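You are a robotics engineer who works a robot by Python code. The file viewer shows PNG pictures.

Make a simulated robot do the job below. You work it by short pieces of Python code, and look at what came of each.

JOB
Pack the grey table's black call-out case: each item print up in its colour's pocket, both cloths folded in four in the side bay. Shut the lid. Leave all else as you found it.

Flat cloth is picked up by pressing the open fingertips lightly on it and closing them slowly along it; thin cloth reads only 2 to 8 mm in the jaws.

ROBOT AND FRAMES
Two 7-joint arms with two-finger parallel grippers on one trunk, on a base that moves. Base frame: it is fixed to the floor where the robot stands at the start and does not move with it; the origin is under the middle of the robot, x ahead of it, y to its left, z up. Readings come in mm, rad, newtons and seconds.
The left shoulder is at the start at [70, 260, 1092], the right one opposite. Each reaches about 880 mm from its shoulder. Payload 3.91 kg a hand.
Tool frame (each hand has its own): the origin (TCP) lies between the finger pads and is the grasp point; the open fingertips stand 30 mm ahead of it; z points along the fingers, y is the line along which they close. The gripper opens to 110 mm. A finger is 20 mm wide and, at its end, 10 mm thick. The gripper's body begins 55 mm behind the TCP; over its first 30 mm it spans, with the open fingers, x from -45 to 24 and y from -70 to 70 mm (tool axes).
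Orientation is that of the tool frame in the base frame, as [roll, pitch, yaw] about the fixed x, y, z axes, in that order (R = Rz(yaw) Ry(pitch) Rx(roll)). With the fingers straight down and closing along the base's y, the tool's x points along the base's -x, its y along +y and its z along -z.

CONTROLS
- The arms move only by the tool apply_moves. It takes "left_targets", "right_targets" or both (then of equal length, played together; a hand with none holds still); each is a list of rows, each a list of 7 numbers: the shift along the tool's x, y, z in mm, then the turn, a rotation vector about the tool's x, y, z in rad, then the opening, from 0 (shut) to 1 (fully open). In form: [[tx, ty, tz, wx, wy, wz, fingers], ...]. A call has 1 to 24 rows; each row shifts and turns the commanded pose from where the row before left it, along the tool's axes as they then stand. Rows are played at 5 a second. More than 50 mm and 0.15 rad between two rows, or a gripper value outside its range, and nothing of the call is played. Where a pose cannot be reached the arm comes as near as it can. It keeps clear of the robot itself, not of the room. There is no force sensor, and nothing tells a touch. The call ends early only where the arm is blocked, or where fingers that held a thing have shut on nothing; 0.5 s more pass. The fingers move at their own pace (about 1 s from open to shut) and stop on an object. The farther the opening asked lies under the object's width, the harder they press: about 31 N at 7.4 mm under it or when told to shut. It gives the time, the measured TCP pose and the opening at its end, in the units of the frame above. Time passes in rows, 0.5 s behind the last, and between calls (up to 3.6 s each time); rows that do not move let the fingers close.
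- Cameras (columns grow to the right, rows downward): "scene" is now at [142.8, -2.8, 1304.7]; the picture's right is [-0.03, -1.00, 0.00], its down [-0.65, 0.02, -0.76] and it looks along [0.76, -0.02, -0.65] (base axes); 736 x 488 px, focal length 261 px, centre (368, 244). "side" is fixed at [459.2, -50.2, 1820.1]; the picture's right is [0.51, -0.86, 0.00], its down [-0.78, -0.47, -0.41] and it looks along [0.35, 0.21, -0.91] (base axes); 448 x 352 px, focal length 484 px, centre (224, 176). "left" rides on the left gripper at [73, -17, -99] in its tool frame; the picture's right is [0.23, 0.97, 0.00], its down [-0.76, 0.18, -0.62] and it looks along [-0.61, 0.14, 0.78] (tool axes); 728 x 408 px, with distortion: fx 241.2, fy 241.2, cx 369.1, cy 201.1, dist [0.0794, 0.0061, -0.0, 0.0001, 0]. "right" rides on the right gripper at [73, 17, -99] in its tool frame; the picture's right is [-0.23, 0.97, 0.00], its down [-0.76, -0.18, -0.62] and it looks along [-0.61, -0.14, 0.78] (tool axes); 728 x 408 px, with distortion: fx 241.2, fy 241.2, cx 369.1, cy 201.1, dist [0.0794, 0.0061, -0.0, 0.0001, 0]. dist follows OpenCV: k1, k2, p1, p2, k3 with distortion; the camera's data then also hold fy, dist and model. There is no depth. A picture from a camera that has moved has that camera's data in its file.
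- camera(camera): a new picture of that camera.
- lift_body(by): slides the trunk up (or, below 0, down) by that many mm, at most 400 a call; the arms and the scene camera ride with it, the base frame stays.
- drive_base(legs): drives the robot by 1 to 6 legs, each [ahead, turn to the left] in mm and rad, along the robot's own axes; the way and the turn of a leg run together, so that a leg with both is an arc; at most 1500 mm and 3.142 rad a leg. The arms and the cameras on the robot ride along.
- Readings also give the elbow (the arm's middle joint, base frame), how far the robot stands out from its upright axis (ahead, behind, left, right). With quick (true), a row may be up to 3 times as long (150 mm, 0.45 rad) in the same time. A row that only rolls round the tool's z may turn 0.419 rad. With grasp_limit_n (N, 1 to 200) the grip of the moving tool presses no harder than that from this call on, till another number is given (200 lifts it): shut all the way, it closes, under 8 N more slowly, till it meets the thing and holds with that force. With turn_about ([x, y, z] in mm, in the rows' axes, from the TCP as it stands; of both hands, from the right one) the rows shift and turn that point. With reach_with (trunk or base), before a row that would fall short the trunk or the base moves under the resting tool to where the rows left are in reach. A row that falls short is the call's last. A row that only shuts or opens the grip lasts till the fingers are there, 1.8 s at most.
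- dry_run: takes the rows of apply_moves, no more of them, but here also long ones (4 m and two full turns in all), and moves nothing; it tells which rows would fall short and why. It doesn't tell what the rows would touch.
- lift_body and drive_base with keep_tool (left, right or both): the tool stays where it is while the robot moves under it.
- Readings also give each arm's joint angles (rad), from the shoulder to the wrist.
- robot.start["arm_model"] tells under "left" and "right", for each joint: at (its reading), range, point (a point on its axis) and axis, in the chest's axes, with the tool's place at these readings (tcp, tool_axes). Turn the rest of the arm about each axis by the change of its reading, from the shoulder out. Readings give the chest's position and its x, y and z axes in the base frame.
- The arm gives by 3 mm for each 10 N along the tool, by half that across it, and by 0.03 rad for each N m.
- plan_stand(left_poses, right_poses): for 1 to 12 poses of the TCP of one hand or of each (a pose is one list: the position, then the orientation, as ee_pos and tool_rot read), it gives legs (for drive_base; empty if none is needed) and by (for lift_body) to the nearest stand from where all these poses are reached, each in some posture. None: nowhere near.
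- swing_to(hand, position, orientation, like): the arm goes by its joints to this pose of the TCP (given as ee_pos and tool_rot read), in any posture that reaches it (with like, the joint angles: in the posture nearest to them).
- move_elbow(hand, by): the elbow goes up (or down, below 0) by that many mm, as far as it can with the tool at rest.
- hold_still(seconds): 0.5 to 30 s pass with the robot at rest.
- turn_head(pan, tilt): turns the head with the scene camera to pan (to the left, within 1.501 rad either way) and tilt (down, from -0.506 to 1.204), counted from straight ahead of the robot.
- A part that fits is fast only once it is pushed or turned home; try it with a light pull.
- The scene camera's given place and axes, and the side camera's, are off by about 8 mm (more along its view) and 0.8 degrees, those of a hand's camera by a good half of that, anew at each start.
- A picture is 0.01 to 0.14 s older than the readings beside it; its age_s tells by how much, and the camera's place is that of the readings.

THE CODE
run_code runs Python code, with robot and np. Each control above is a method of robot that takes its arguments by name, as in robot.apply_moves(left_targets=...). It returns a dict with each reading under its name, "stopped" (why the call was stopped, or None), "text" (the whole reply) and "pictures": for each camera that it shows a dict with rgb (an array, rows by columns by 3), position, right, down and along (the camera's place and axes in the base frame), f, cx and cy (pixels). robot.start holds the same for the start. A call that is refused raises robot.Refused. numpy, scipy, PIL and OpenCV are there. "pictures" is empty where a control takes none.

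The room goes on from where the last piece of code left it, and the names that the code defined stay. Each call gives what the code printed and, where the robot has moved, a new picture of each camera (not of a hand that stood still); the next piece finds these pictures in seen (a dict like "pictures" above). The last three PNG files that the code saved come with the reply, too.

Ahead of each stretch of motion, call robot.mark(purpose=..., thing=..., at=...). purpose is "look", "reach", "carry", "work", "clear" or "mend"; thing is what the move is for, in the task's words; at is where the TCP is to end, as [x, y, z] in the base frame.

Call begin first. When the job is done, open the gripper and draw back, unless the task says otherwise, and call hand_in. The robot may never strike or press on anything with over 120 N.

Request:
begin()

```text
The code runs in /workdir/runs/start0.
clock: 0.0
left_ee_pos: [529.3, 347.6, 1156.3]
left_tool_rot: [3.142, 0.0, -3.142]
left_gripper_width: 110.0
left_joint angles: [2.583, 0.391, -2.498, 1.365, -1.459, 0.951, 2.147]
left_elbow: [280.0, 387.0, 1381.0]
right_ee_pos: [596.7, -211.3, 1147.7]
right_tool_rot: [-3.142, 0.0, 3.142]
right_gripper_width: 110.0
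right_joint angles: [2.395, 0.028, -2.515, 0.99, -1.459, 1.14, 2.166]
right_elbow: [346.0, -253.0, 1353.0]
trunk travel left (down, up): [-602.0, 338.0]
robot x, y, heading: [-0.6, 1.5, 0.004]
stands out: [650.0, 280.0, 470.0, 330.0]
chest position: [0.2, 0.1, 1091.6]
chest axes: [[1.0, 0.0, -0.0002], [0.0, 1.0, -0.0001], [0.0002, 0.0001, 1.0]]
head pan, tilt: [-0.031, 0.709]
at 0 s; pictures: scene, right, left, side
```

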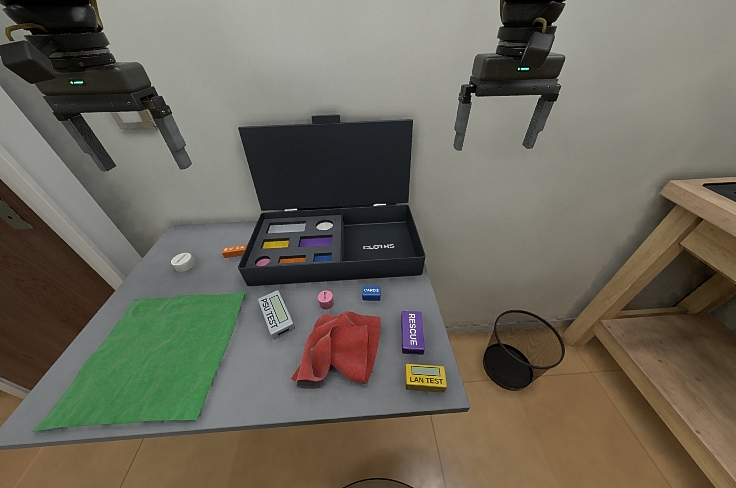

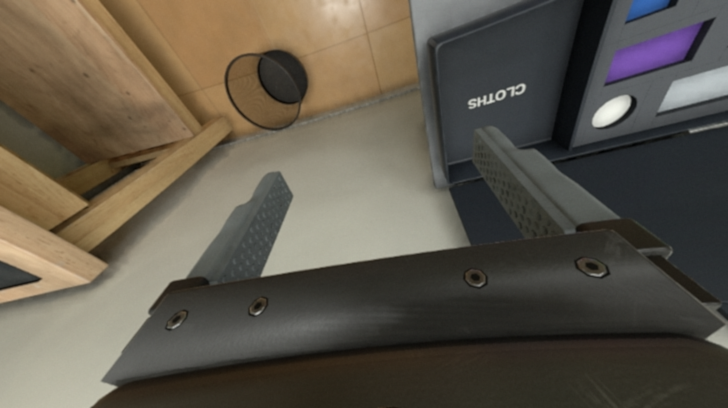

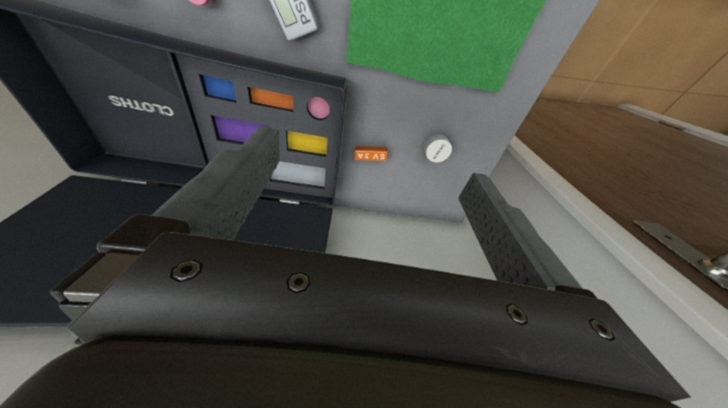

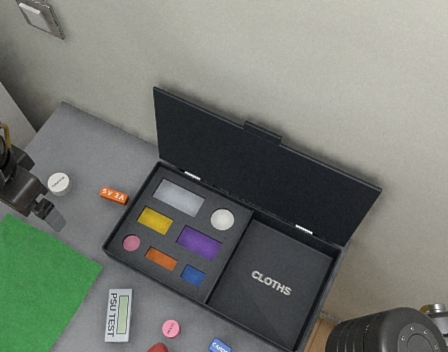

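```python
import pickle, cv2
from PIL import Image
S=robot.start
print(S.keys())
for k,v in S['pictures'].items():
    print(k,{a:(b if a!='rgb' else b.shape) for a,b in v.items()})
print(S['arm_model'])
def up(img,box,s,name):
    x0,y0,x1,y1=box
    im=Image.fromarray(img[y0:y1,x0:x1]).resize(((x1-x0)*s,(y1-y0)*s),Image.BICUBIC); im.save(name)
P=S['pictures']
up(P['scene']['rgb'],(150,100,480,300),4,'a.png')
up(P['scene']['rgb'],(0,260,480,460),3,'b.png')
up(P['side']['rgb'],(0,60,400,352),3,'c.png')
```

```text
dict_keys(['stopped', 'text', 'clock', 'left_ee_pos', 'left_tool_rot', 'left_gripper_width', 'left_joint angles', 'left_elbow', 'right_ee_pos', 'right_tool_rot', 'right_gripper_width', 'right_joint angles', 'right_elbow', 'trunk travel left (down, up)', 'robot x, y, heading', 'stands out', 'chest position', 'chest axes', 'head pan, tilt', 'pictures', 'arm_model'])
scene {'position': array([ 142.8,   -2.8, 1304.7]), 'right': array([-3.190e-02, -9.995e-01,  1.000e-04]), 'down': array([-0.6505,  0.0207, -0.7593]), 'along': array([ 0.7589, -0.0243, -0.6508]), 'f': 261.4, 'cx': 368.0, 'cy': 244.0, 'age_s': 0.043, 'rgb': (488, 736, 3)}
right {'position': array([ 523.4, -193.4, 1247.3]), 'right': array([0.228 , 0.9736, 0.0024]), 'down': array([ 0.7615, -0.1799,  0.6227]), 'along': array([ 0.6067, -0.1402, -0.7824]), 'f': 241.2, 'cx': 369.1, 'cy': 201.1, 'fy': 241.2, 'dist': array([ 0.0794,  0.0061, -0.    ,  0.0001,  0.    ]), 'model': 'radial', 'age_s': 0.035, 'rgb': (408, 728, 3)}
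left {'position': array([ 454.7,  330.3, 1255.5]), 'right': array([-0.2265,  0.974 ,  0.0024]), 'down': array([0.7619, 0.1755, 0.6234]), 'along': array([ 0.6068,  0.143 , -0.7819]), 'f': 241.2, 'cx': 369.1, 'cy': 201.1, 'fy': 241.2, 'dist': array([ 0.0794,  0.0061, -0.    ,  0.0001,  0.    ]), 'model': 'radial', 'age_s': 0.036, 'rgb': (408, 728, 3)}
side {'position': array([ 459.2,  -50.2, 1820.1]), 'right': array([ 0.5121, -0.8589,  0.    ]), 'down': array([-0.7826, -0.4666, -0.4121]), 'along': array([ 0.3539,  0.211 , -0.9112]), 'f': 483.6, 'cx': 224.0, 'cy': 176.0, 'age_s': 0.04, 'rgb': (352, 448, 3)}
{'left': {'at': [2.58344, 0.39165, -2.49774, 1.36537, -1.45997, 0.95138, 2.14675], 'range': [[-1.15192, 2.96706], [-0.40143, 2.56563], [-2.56563, 2.56563], [0.03491, 2.51327], [-1.46608, 1.46608], [-2.00713, 2.00713], [-3.00197, 3.00197]], 'point': [[69.8, 187.7, 0.1], [69.8, 260.1, 0.1], [125.3, 303.4, 89.1], [279.8, 387.3, 289.7], [494.4, 294.4, 300.0], [528.8, 347.4, 255.0], [528.8, 347.4, 200.0]], 'axis': [[0.0, -1.0, -0.0001], [-0.8483, 0.0, 0.5295], [-0.4894, -0.3817, -0.7841], [0.3476, 0.7392, -0.5768], [-0.3159, -0.4869, -0.8143], [-0.8389, 0.5443, 0.0001], [-0.0001, -0.0003, 1.0]], 'slides': [False, False, False, False, False, False, False], 'tcp': [528.8, 347.4, 65.0], 'tool_axes': [[-1.0, -0.0005, -0.0001], [-0.0005, 1.0, 0.0003], [0.0001, 0.0003, -1.0]]}, 'right': {'at': [2.39512, 0.02793, -2.51467, 0.98873, -1.45962, 1.14022, 2.16665], 'range': [[-1.15192, 2.96706], [-0.40143, 2.56563], [-2.56563, 2.56563], [0.03491, 2.51327], [-1.46608, 1.46608], [-2.00713, 2.00713], [-3.00197, 3.00197]], 'point': [[69.8, -187.9, 0.1], [69.8, -260.2, 0.1], [146.8, -263.4, 83.4], [345.4, -252.7, 261.1], [556.6, -153.3, 278.7], [596.2, -211.5, 246.3], [596.2, -211.5, 191.3]],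 'axis': [[0.0, -1.0, -0.0001], [0.7342, 0.0001, -0.6789], [0.6786, -0.0281, 0.7339], [-0.4154, 0.8095, 0.415], [0.2339, -0.3458, 0.9087], [0.8275, 0.5615, 0.0006], [0.0005, 0.0004, -1.0]], 'slides': [False, False, False, False, False, False, False], 'tcp': [596.3, -211.5, 56.3], 'tool_axes': [[-1.0, -0.0004, -0.0005], [-0.0004, 1.0, 0.0004], [0.0005, 0.0004, -1.0]]}}
at 0 s; pictures: a.png, b.png, c.png
```

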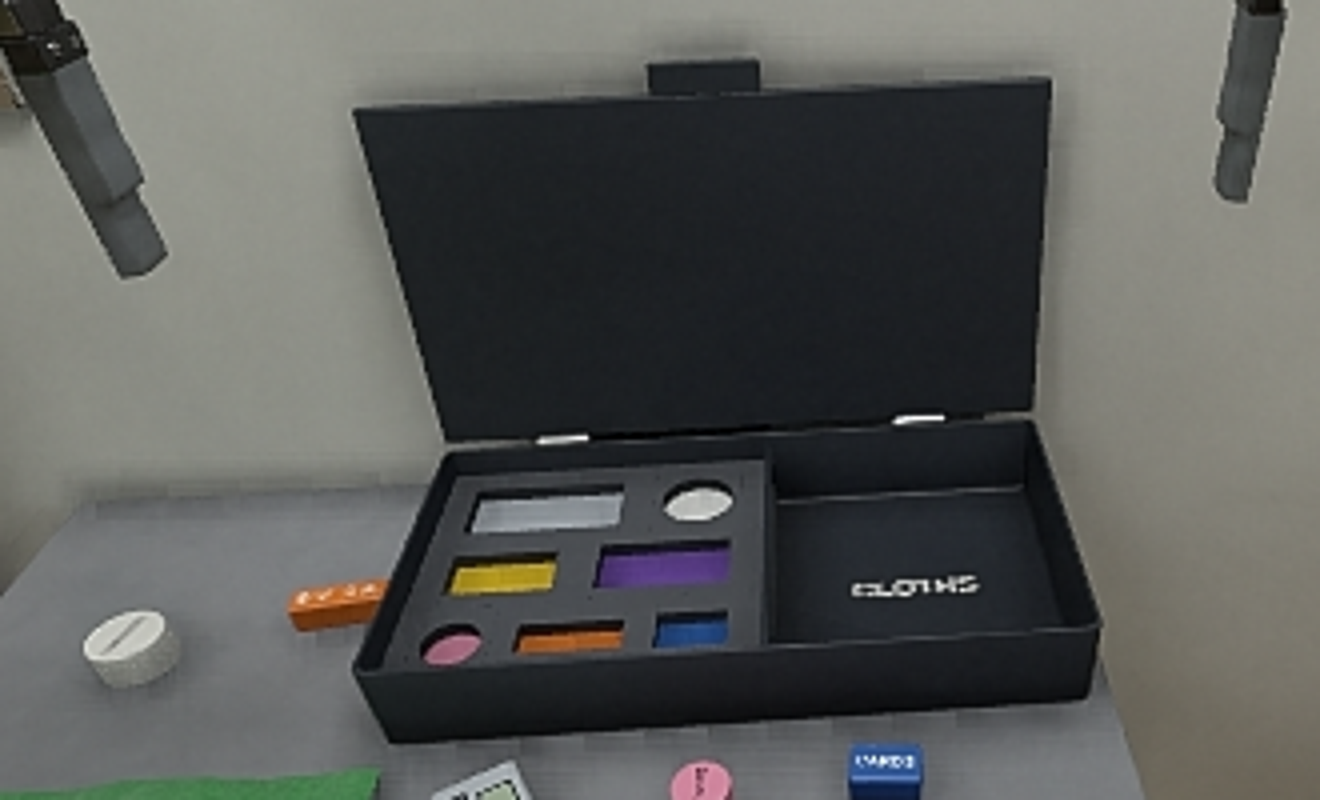

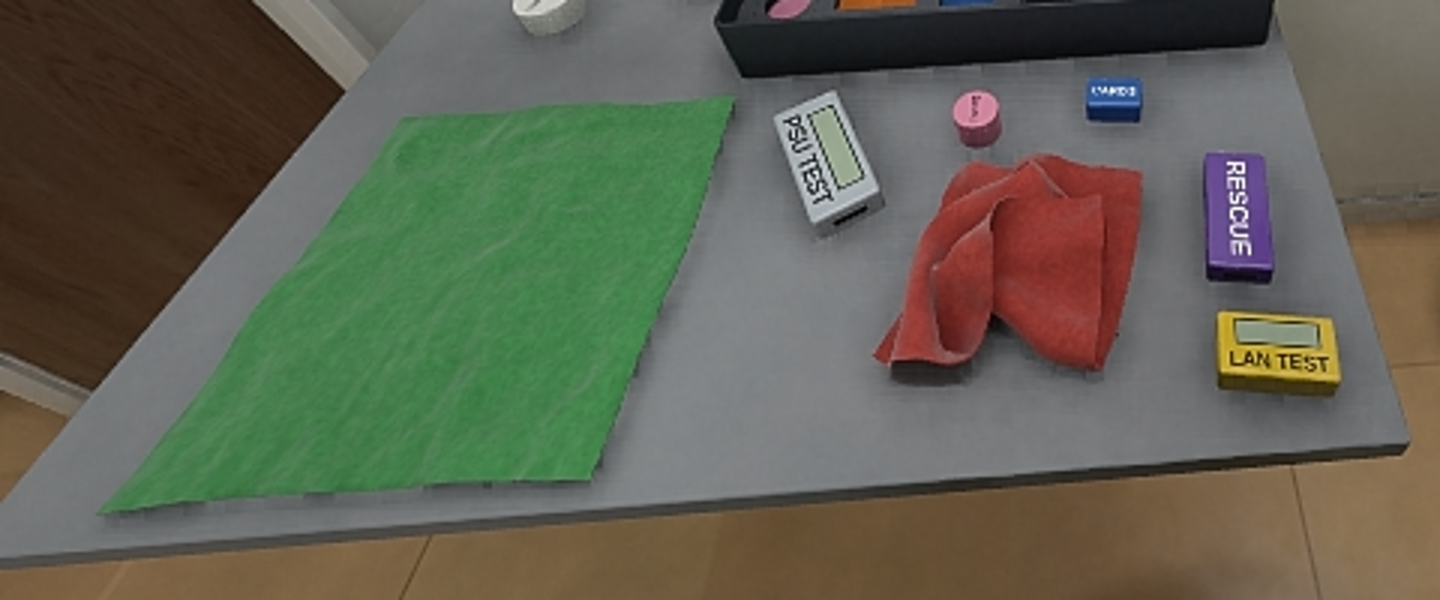

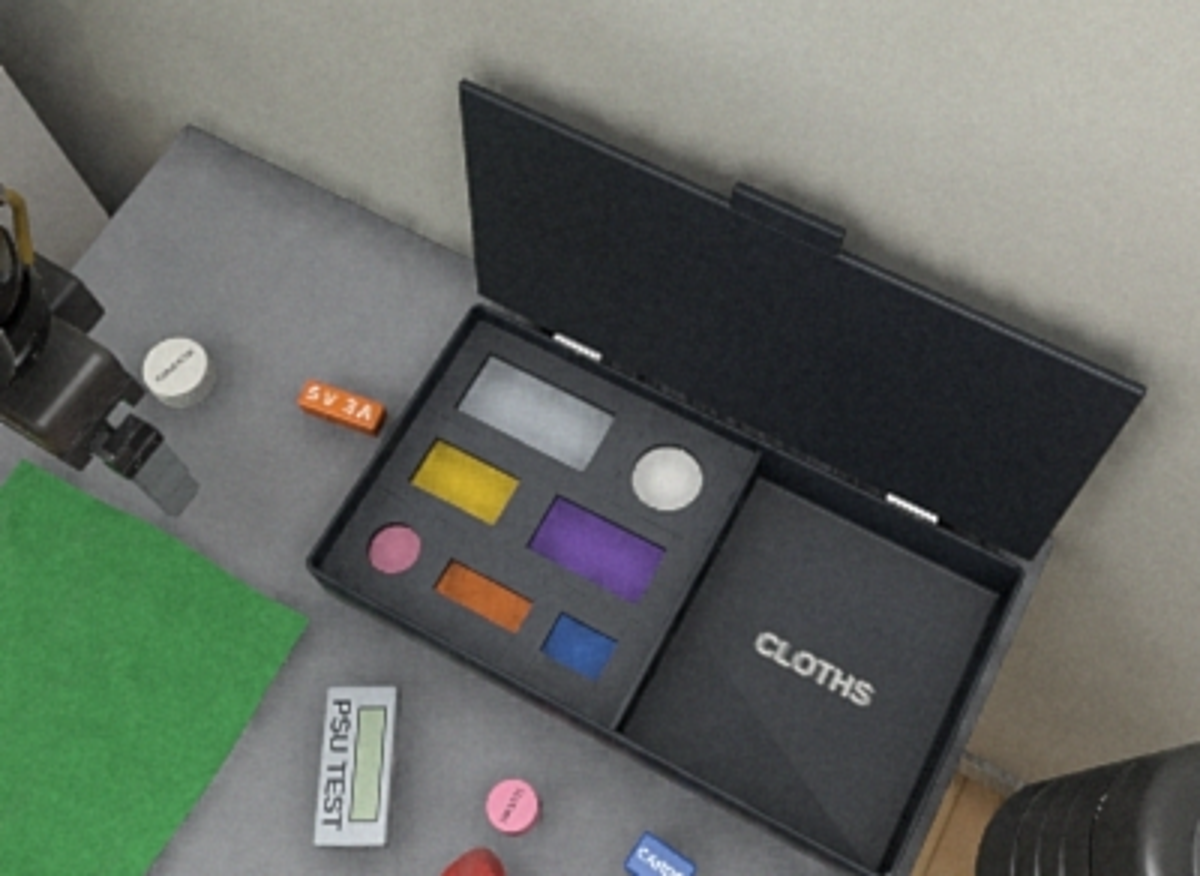

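```python
from scipy.spatial.transform import Rotation as Rot
from scipy.optimize import least_squares
np.set_printoptions(precision=1,suppress=True,linewidth=150)
def camR(c): return np.array([c['right'],c['down'],c['along']],float)
def ray(c,u,v):
    fy=c.get('fy',c['f'])
    if 'dist' in c:
        K=np.array([[c['f'],0,c['cx']],[0,fy,c['cy']],[0,0,1]])
        x,y=cv2.undistortPointsIter(np.array([[[u,v]]],float),K,np.array(c['dist'],float),None,None,(3,50,1e-9))[0,0]
    else: x,y=(u-c['cx'])/c['f'],(v-c['cy'])/fy
    d=camR(c).T@np.array([x,y,1]); return d/np.linalg.norm(d)
def proj(c,p):
    p=np.atleast_2d(np.array(p,float)); q=(p-c['position'])@camR(c).T
    x=q[:,0]/q[:,2]; y=q[:,1]/q[:,2]
    if 'dist' in c:
        k=c['dist']; r2=x*x+y*y; s=1+k[0]*r2+k[1]*r2**2+k[4]*r2**3
        x,y=x*s+2*k[2]*x*y+k[3]*(r2+2*x*x), y*s+k[2]*(r2+2*y*y)+2*k[3]*x*y
    o=np.stack([c['cx']+c['f']*x,c['cy']+c.get('fy',c['f'])*y],1)
    return o[0] if len(o)==1 else o
def onz(c,u,v,z):
    d=ray(c,u,v); return c['position']+d*(z-c['position'][2])/d[2]
def tri(obs):
    A=np.zeros((3,3)); b=np.zeros(3)
    for c,u,v in obs:
        d=ray(c,u,v); M=np.eye(3)-np.outer(d,d); A+=M; b+=M@c['position']
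    p=np.linalg.solve(A,b)
    return p,[np.round(proj(c,p)-[u,v],1) for c,u,v in obs]
P0=P
sc,sd,lf,rt=P['scene'],P['side'],P['left'],P['right']
def A(x,y): return (sc,150+x/4-.5,100+y/4-.5)
def B(x,y): return (sc,x/3-.5,260+y/3-.5)
def C(x,y): return (sd,x/3-.5,60+y/3-.5)
print('green corner',tri([B(735,98),C(308,622),(lf,348,63)]))
print('green corner2',tri([B(402,118),C(25,462),(lf,498,92)]))
print('white top',tri([A(124,634),C(175,366),(lf,438.5,150)]))
print('orange top',tri([A(338,593),C(341,402),(lf,371,155)]))
print('pinkpocket',tri([A(452,650),C(394,548),(lf,318,107)]))
print('white pocket',tri([A(698,503),C(668,479),(rt,611,111)]))
print('cloths text',tri([A(914,586),C(815,669),(lf,141,105),(rt,497,96)]))
print('pink top',tri([B(976,105),C(513,806)]))
print('lid TL',tri([A(355,110),C(462,83)]))
print('lid TR',tri([A(1051,78),C(1145,390)]))
print('case FL',tri([A(355,668),C(308,566),(lf,347,79)]))
print('case BL',tri([A(447,452),C(476,305)]))
print('case BR',tri([A(1031,420),C(1030,565)]))
print('table BL',tri([A(85,500),C(190,127)]))
up(lf['rgb'],(150,0,550,230),3,'a.png')
up(rt['rgb'],(400,0,728,230),3,'b.png')
```

```text
green corner (array([544.6, 299.7, 800.4]), [array([-8.2,  5.2]), array([ 1.6, -1.8]), array([-10.1,   3.7])])
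green corner2 (array([529.7, 548.2, 814.6]), [array([-11.2,   2.7]), array([-0.3, -1.3]), array([-14.1,   3.1])])
white top (array([644.2, 492.1, 829.3]), [array([-9.4,  3.4]), array([ 0.5, -0.8]), array([-10.8,   3.2])])
orange top (array([689. , 371.6, 817.8]), [array([-7.8,  4.3]), array([ 1.7, -1.3]), array([-8.7,  3.1])])
pinkpocket (array([613.6, 265. , 834. ]), [array([-7. ,  4.5]), array([ 2.3, -0.5]), array([-8. ,  4.1])])
white pocket (array([736.3, 113.3, 872. ]), [array([-4.4, -1. ]), array([2.6, 4.2]), array([-4.3,  3.1])])
cloths text (array([690.2, -26.1, 816.5]), [array([-8.,  3.]), array([-0. ,  0.5]), array([-13.,   2.]), array([-7.8,  2.2])])
pink top (array([507. ,  88.8, 850.8]), [array([-4.2, -0.2]), array([4.1, 2.5])])
lid TL (array([ 820.6,  300.1, 1108.7]), [array([-3.9, -0.8]), array([4.6, 1.7])])
lid TR (array([ 836.1, -123.4, 1118.2]), [array([-4.7, -0.3]), array([6.2, 4.7])])
case FL (array([562.9, 301.4, 865.8]), [array([-9.2,  6.5]), array([-0.9,  0.9]), array([-13.9,  11. ])])
case BL (array([781.1, 294.5, 886.1]), [array([-4. , -0.3]), array([4.7, 1.9])])
case BR (array([ 804.1, -128.3,  890.5]), [array([-4.1, -0.4]), array([4.9, 4.1])])
table BL (array([820. , 605.7, 821.8]), [array([-5.1, -0.2]), array([5.5, 1.4])])
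at 0 s; pictures: a.png, b.png
```

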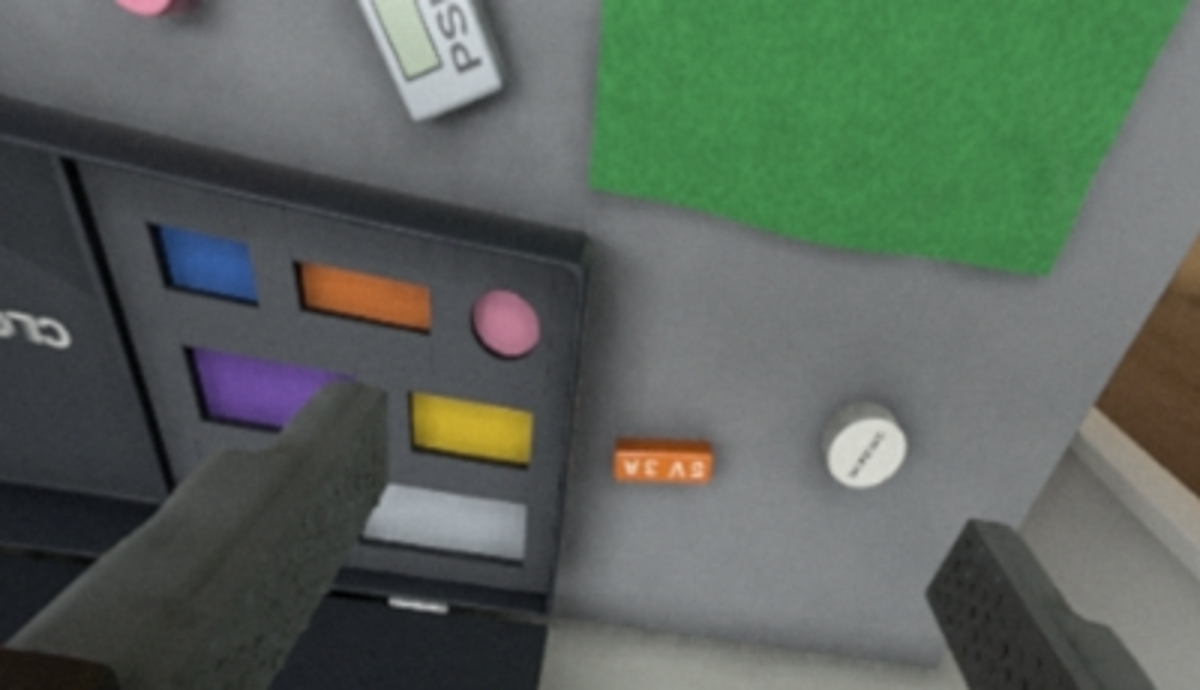

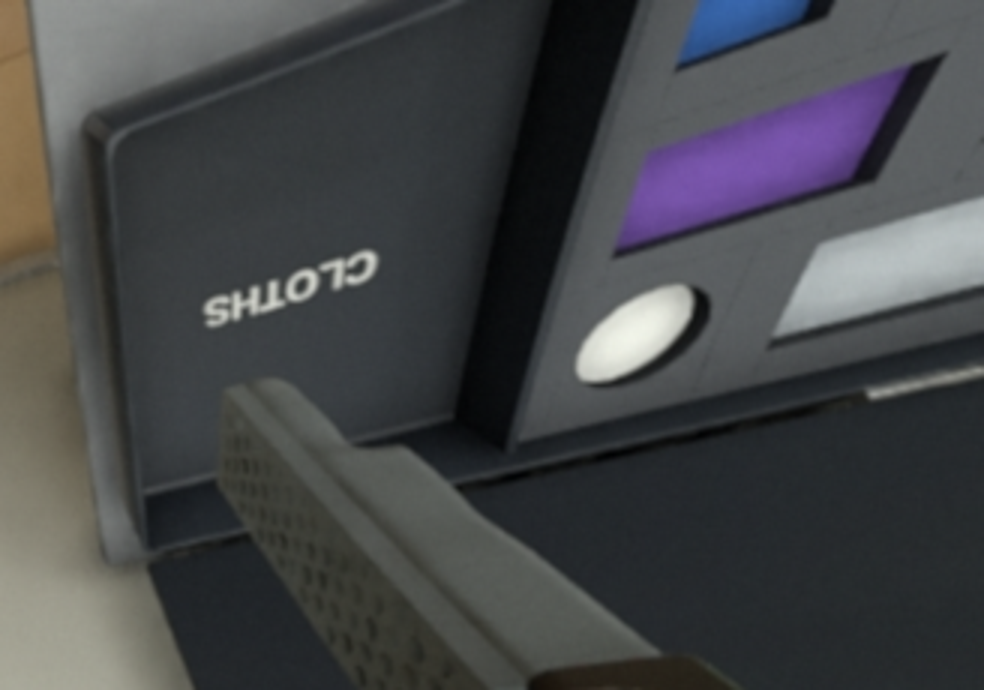

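```python
def grab(cam,n=4):
    ims=[];
    for i in range(n):
        r=robot.camera(camera=cam); c=r['pictures'][cam]; ims.append(c['rgb'].astype(float))
    c=dict(c); c['rgb']=np.clip(np.mean(ims,0)+.5,0,255).astype(np.uint8); return c
G0={k:grab(k,6) for k in ['scene','side','left','right']}
for k in G0: print(k,G0[k]['position'],np.abs(G0[k]['rgb'].astype(float)-P[k]['rgb']).mean())
def Rof(rpy): return Rot.from_euler('xyz',rpy).as_matrix()
from PIL import ImageDraw
def view(c,box,s,name,pts=None,gamma=1.0,grid=0,lines=None):
    x0,y0,x1,y1=box
    a=c['rgb'][y0:y1,x0:x1]
    if gamma!=1: a=(255*(a/255.)**gamma).astype(np.uint8)
    im=Image.fromarray(a).resize(((x1-x0)*s,(y1-y0)*s),Image.BICUBIC); d=ImageDraw.Draw(im)
    T=lambda u,v:((u+.5-x0)*s,(v+.5-y0)*s)
    if grid:
        for u in range((x0//grid+1)*grid,x1,grid):
            d.line([T(u,y0-.5),T(u,y0+1.5)],fill=(255,255,0)); d.text((T(u,y0)[0]+2,2*s),str(u),fill=(255,255,0))
        for v in range((y0//grid+1)*grid,y1,grid):
            d.line([T(x0-.5,v),T(x0+1.5,v)],fill=(255,255,0)); d.text((2*s,T(x0,v)[1]-4),str(v),fill=(255,255,0))
    if pts is not None:
        for u,v in np.atleast_2d(pts):
            x,y=T(u,v); d.line([x-4,y,x+4,y],fill=(255,0,255)); d.line([x,y-4,x,y+4],fill=(255,0,255))
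    if lines is not None:
        for L in lines: d.line([T(u,v) for u,v in L],fill=(0,255,255))
    im.save(name); return im
def tips(pos,rpy,w):
    R=Rof(rpy); o=[]
    for sy in (-1,1):
        for x in (-10,10):
            for y in (w/2,w/2+10): o.append(np.array(pos)+R@[x,sy*y,30])
    return np.array(o)
tl=tips(S['left_ee_pos'],S['left_tool_rot'],110); tr=tips(S['right_ee_pos'],S['right_tool_rot'],110)
i1=view(G0['scene'],(80,110,210,185),6,'a.png',proj(sc,tl),.6)
i2=view(G0['scene'],(430,100,560,175),6,'a.png',proj(sc,tr),.6)
im=Image.new('RGB',(780,900)); im.paste(i1,(0,0)); im.paste(i2,(0,450)); im.save('a.png')
i1=view(G0['left'],(220,100,530,220),4,'b.png',proj(lf,tl),.7)
i2=view(G0['right'],(220,100,530,220),4,'b.png',proj(rt,tr),.7)
im=Image.new('RGB',(1240,960)); im.paste(i1,(0,0)); im.paste(i2,(0,480)); im.save('b.png')
view(G0['side'],(0,160,120,260),8,'c.png',proj(sd,tl),.7)
```

```text
scene [ 142.8   -2.8 1304.7] 0.6715260453789499
side [ 459.2  -50.2 1820.1] 1.7687935436958875
left [ 454.7  330.3 1255.5] 1.4486955038425626
right [ 523.4 -193.4 1247.3] 1.5310401404151404
at 0 s; pictures: a.png, b.png, c.png
```

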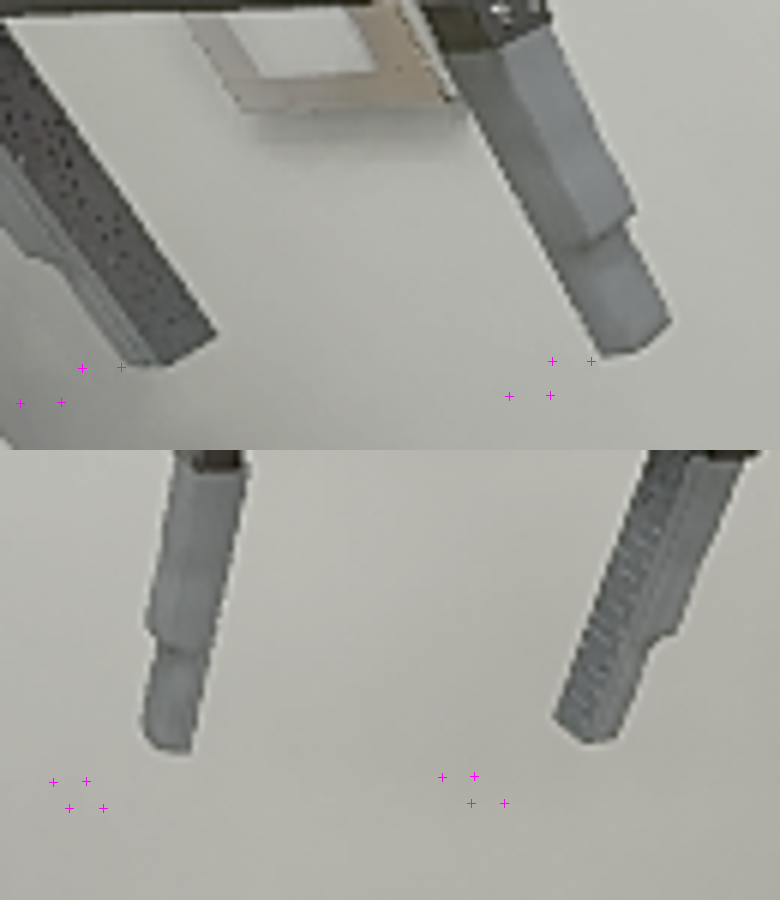

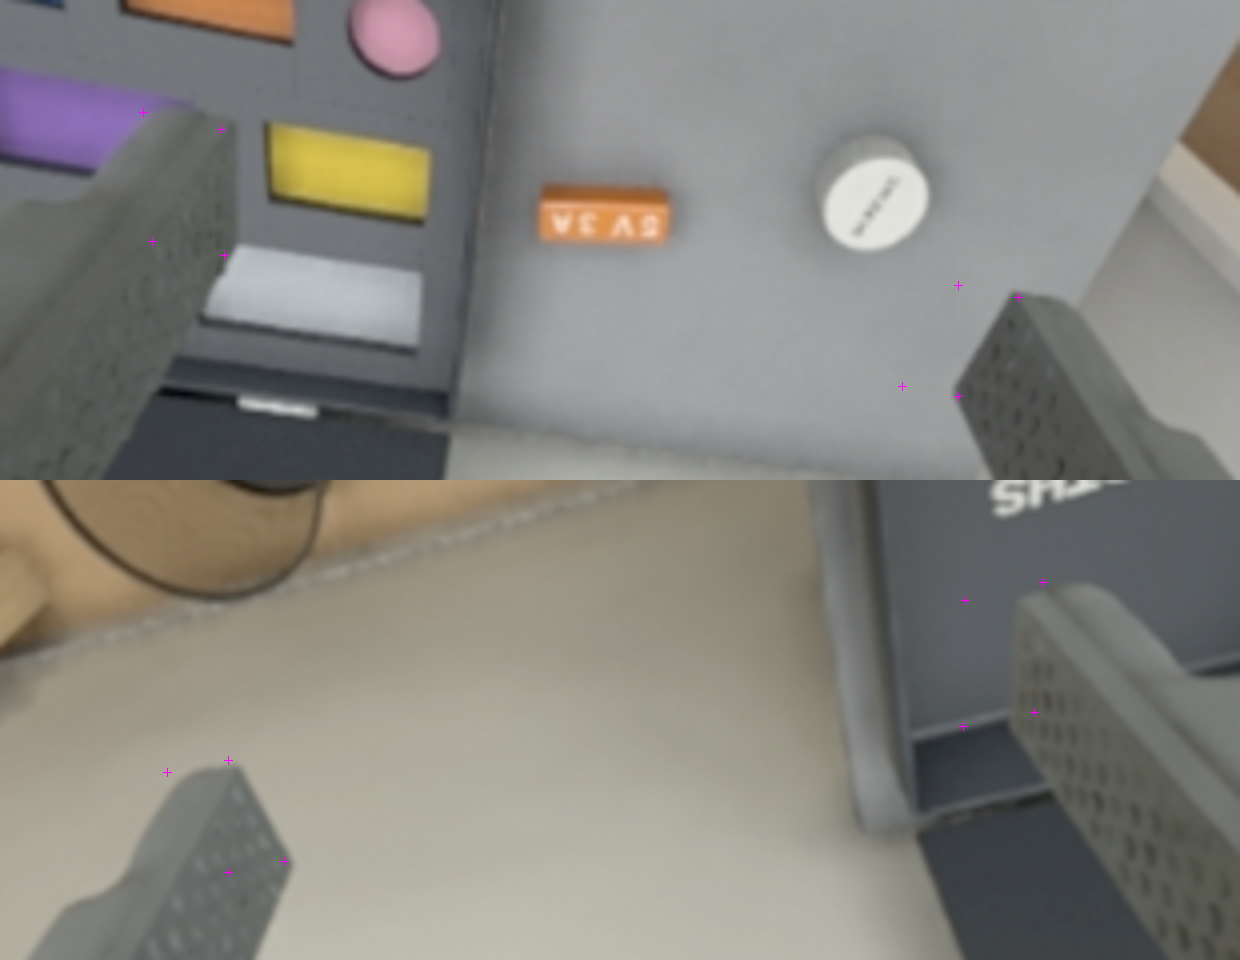

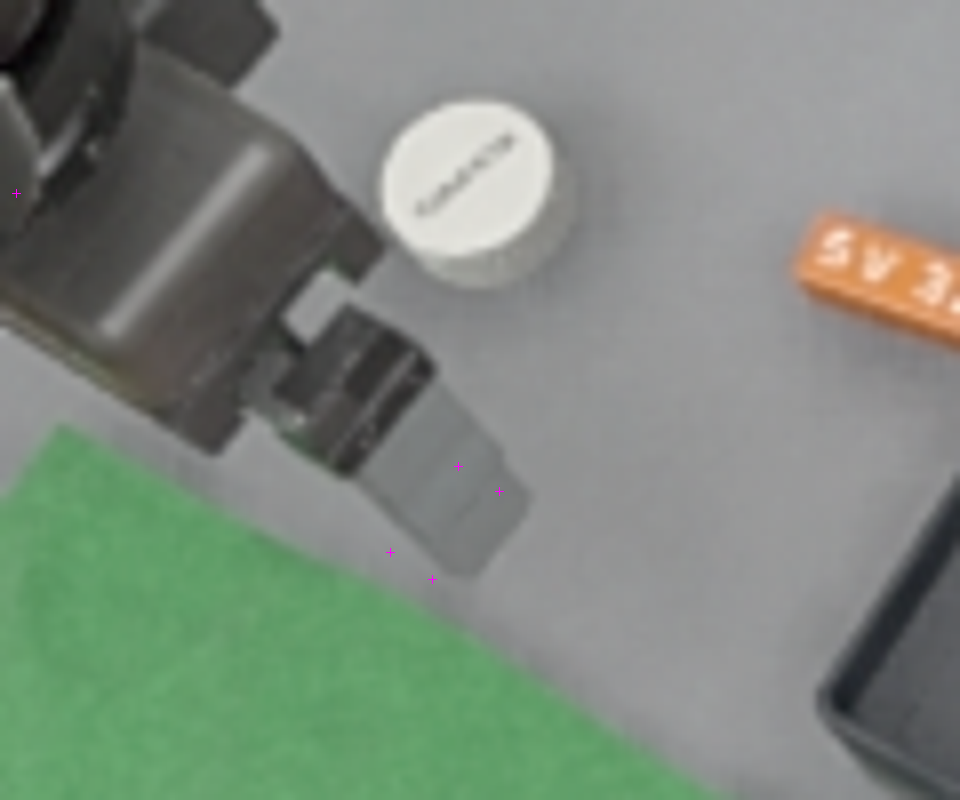

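```python
view(G0['scene'],(225,195,435,300),7,'a.png',None,.6,10)
view(G0['side'],(90,145,360,352),5,'b.png',None,.6,10)
view(G0['left'],(150,55,370,215),6,'c.png',None,.6,10)
```

```text
at 0 s; pictures: a.png, b.png, c.png
```

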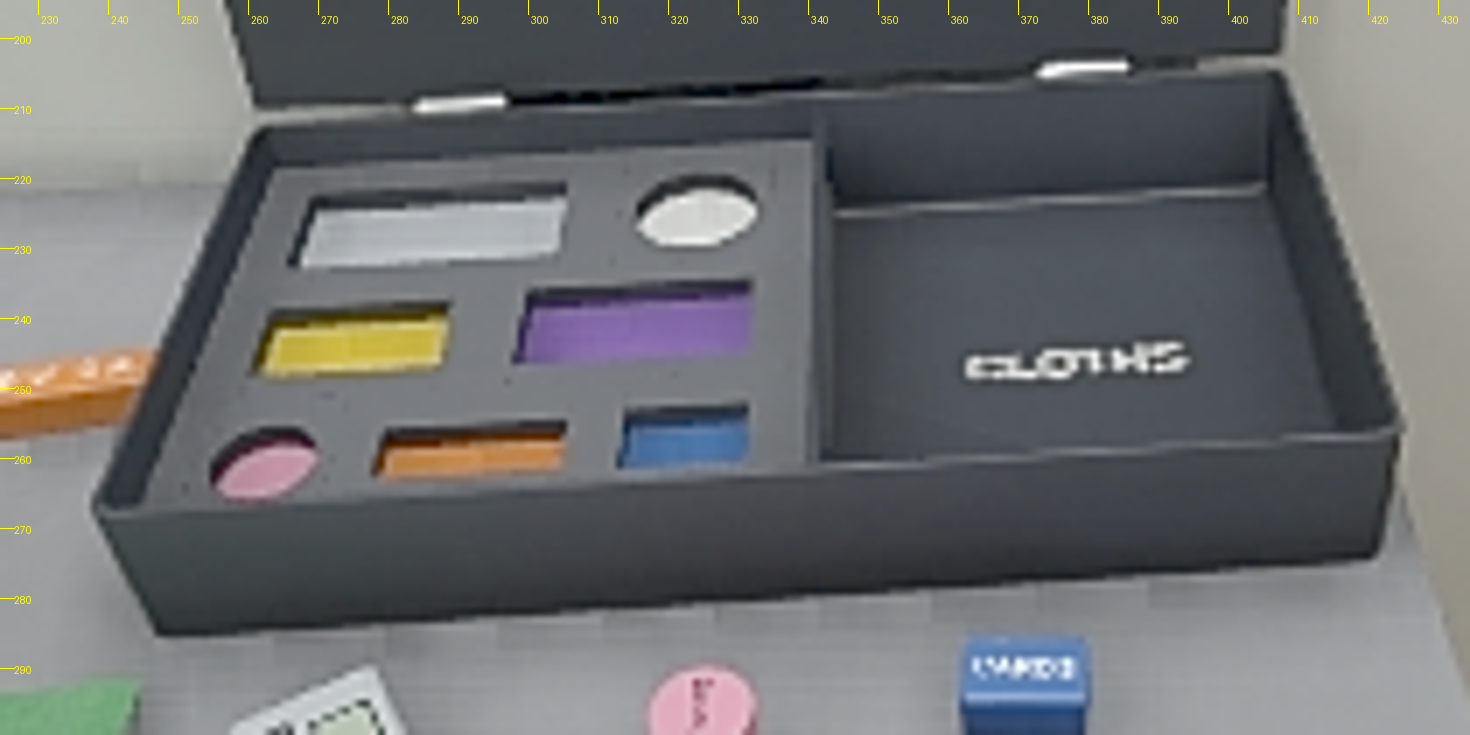

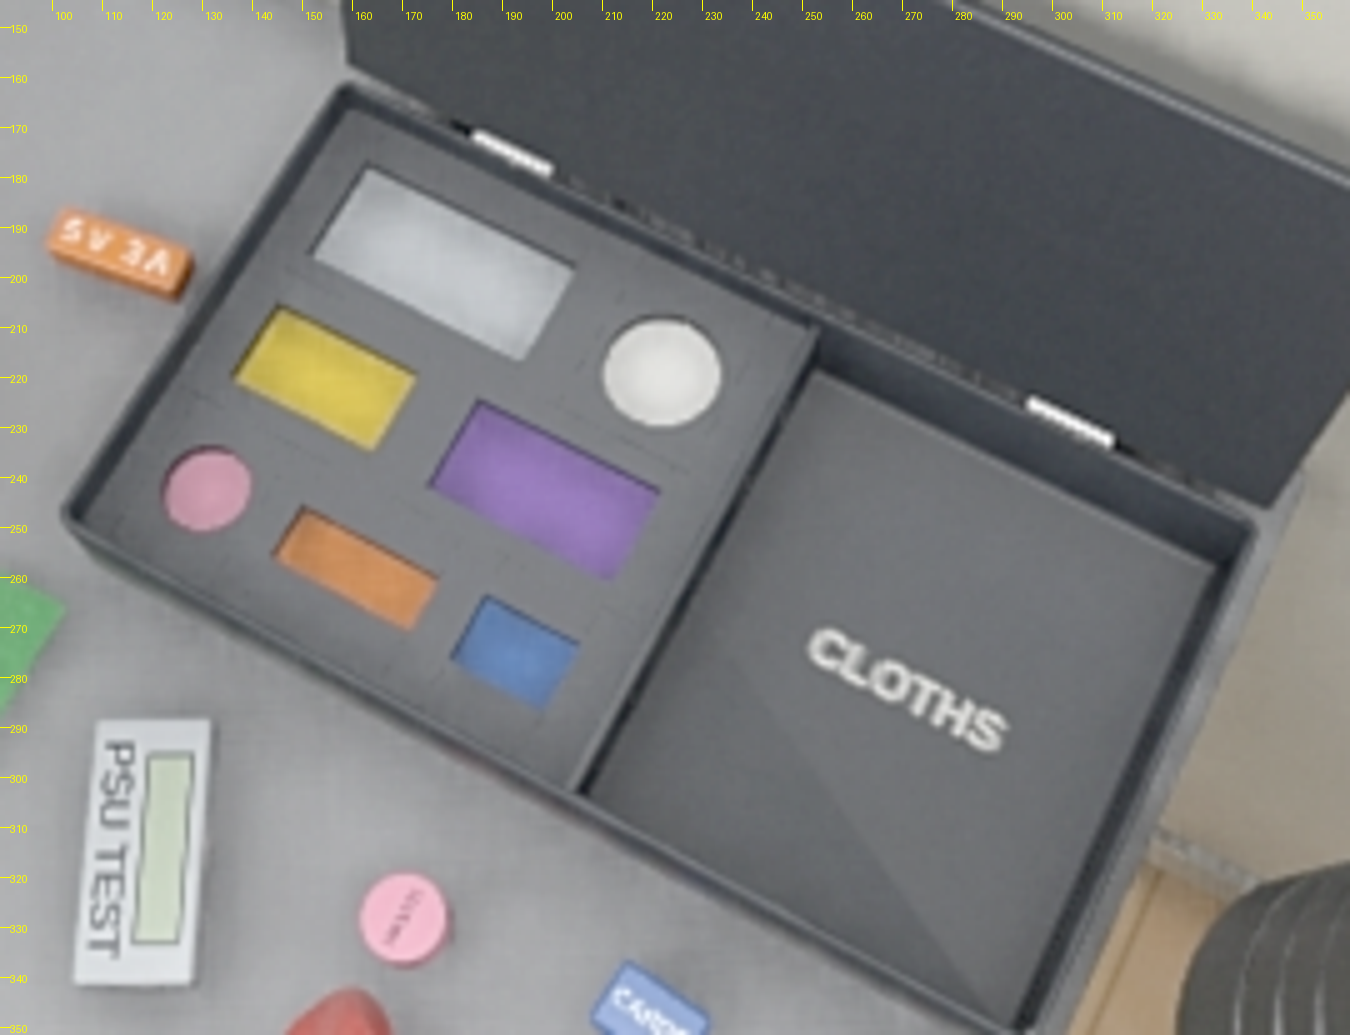

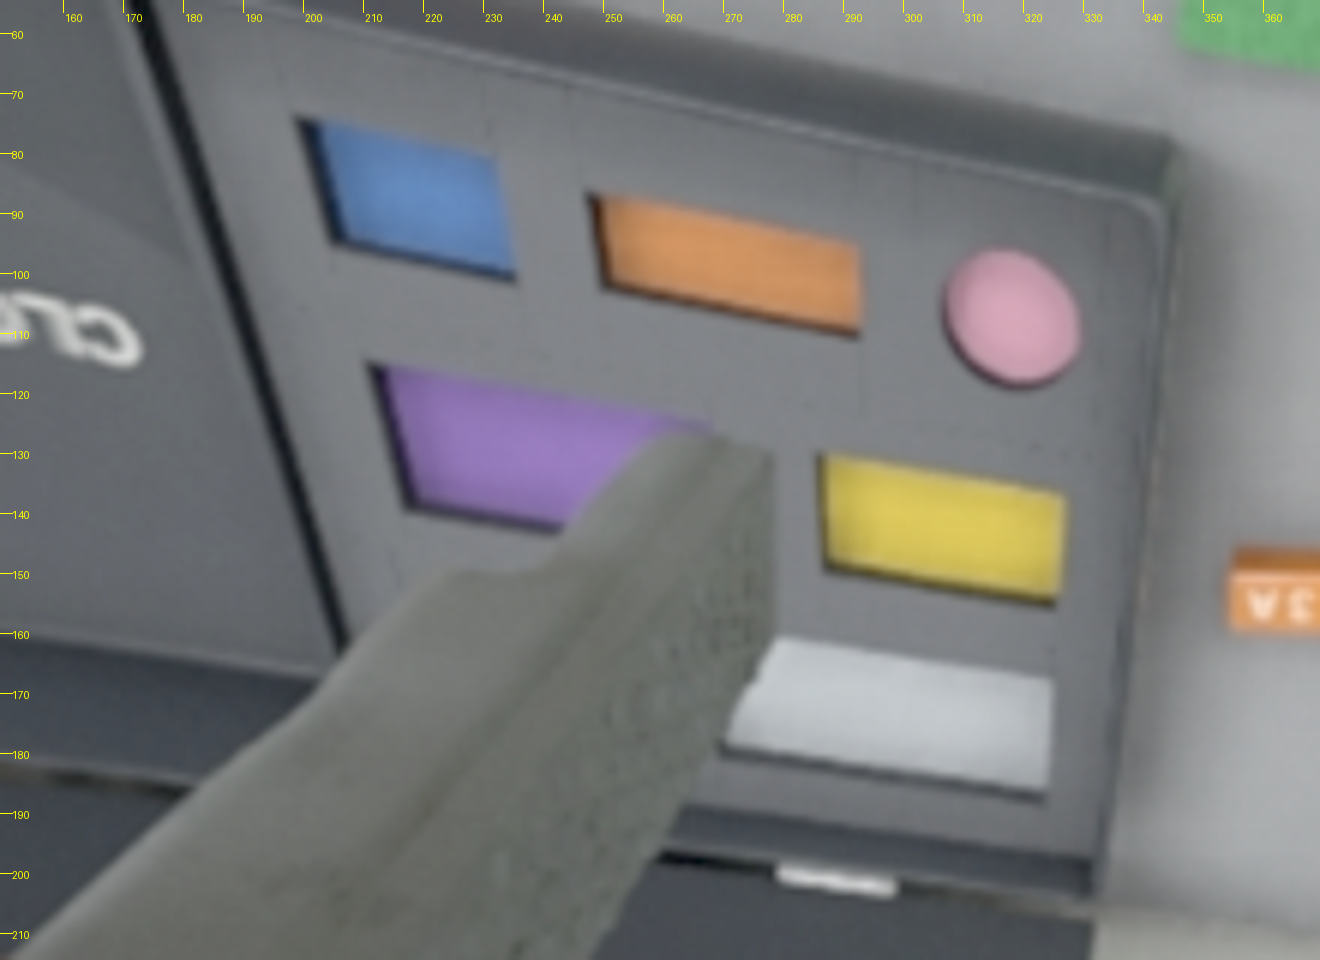

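```python
view(G0['right'],(420,0,728,200),5,'a.png',None,.6,10)
view(G0['scene'],(245,275,475,425),6,'b.png',None,.8,10)
view(G0['left'],(170,0,560,230),4,'c.png',None,.8,10)
```

```text
at 0 s; pictures: a.png, b.png, c.png
```

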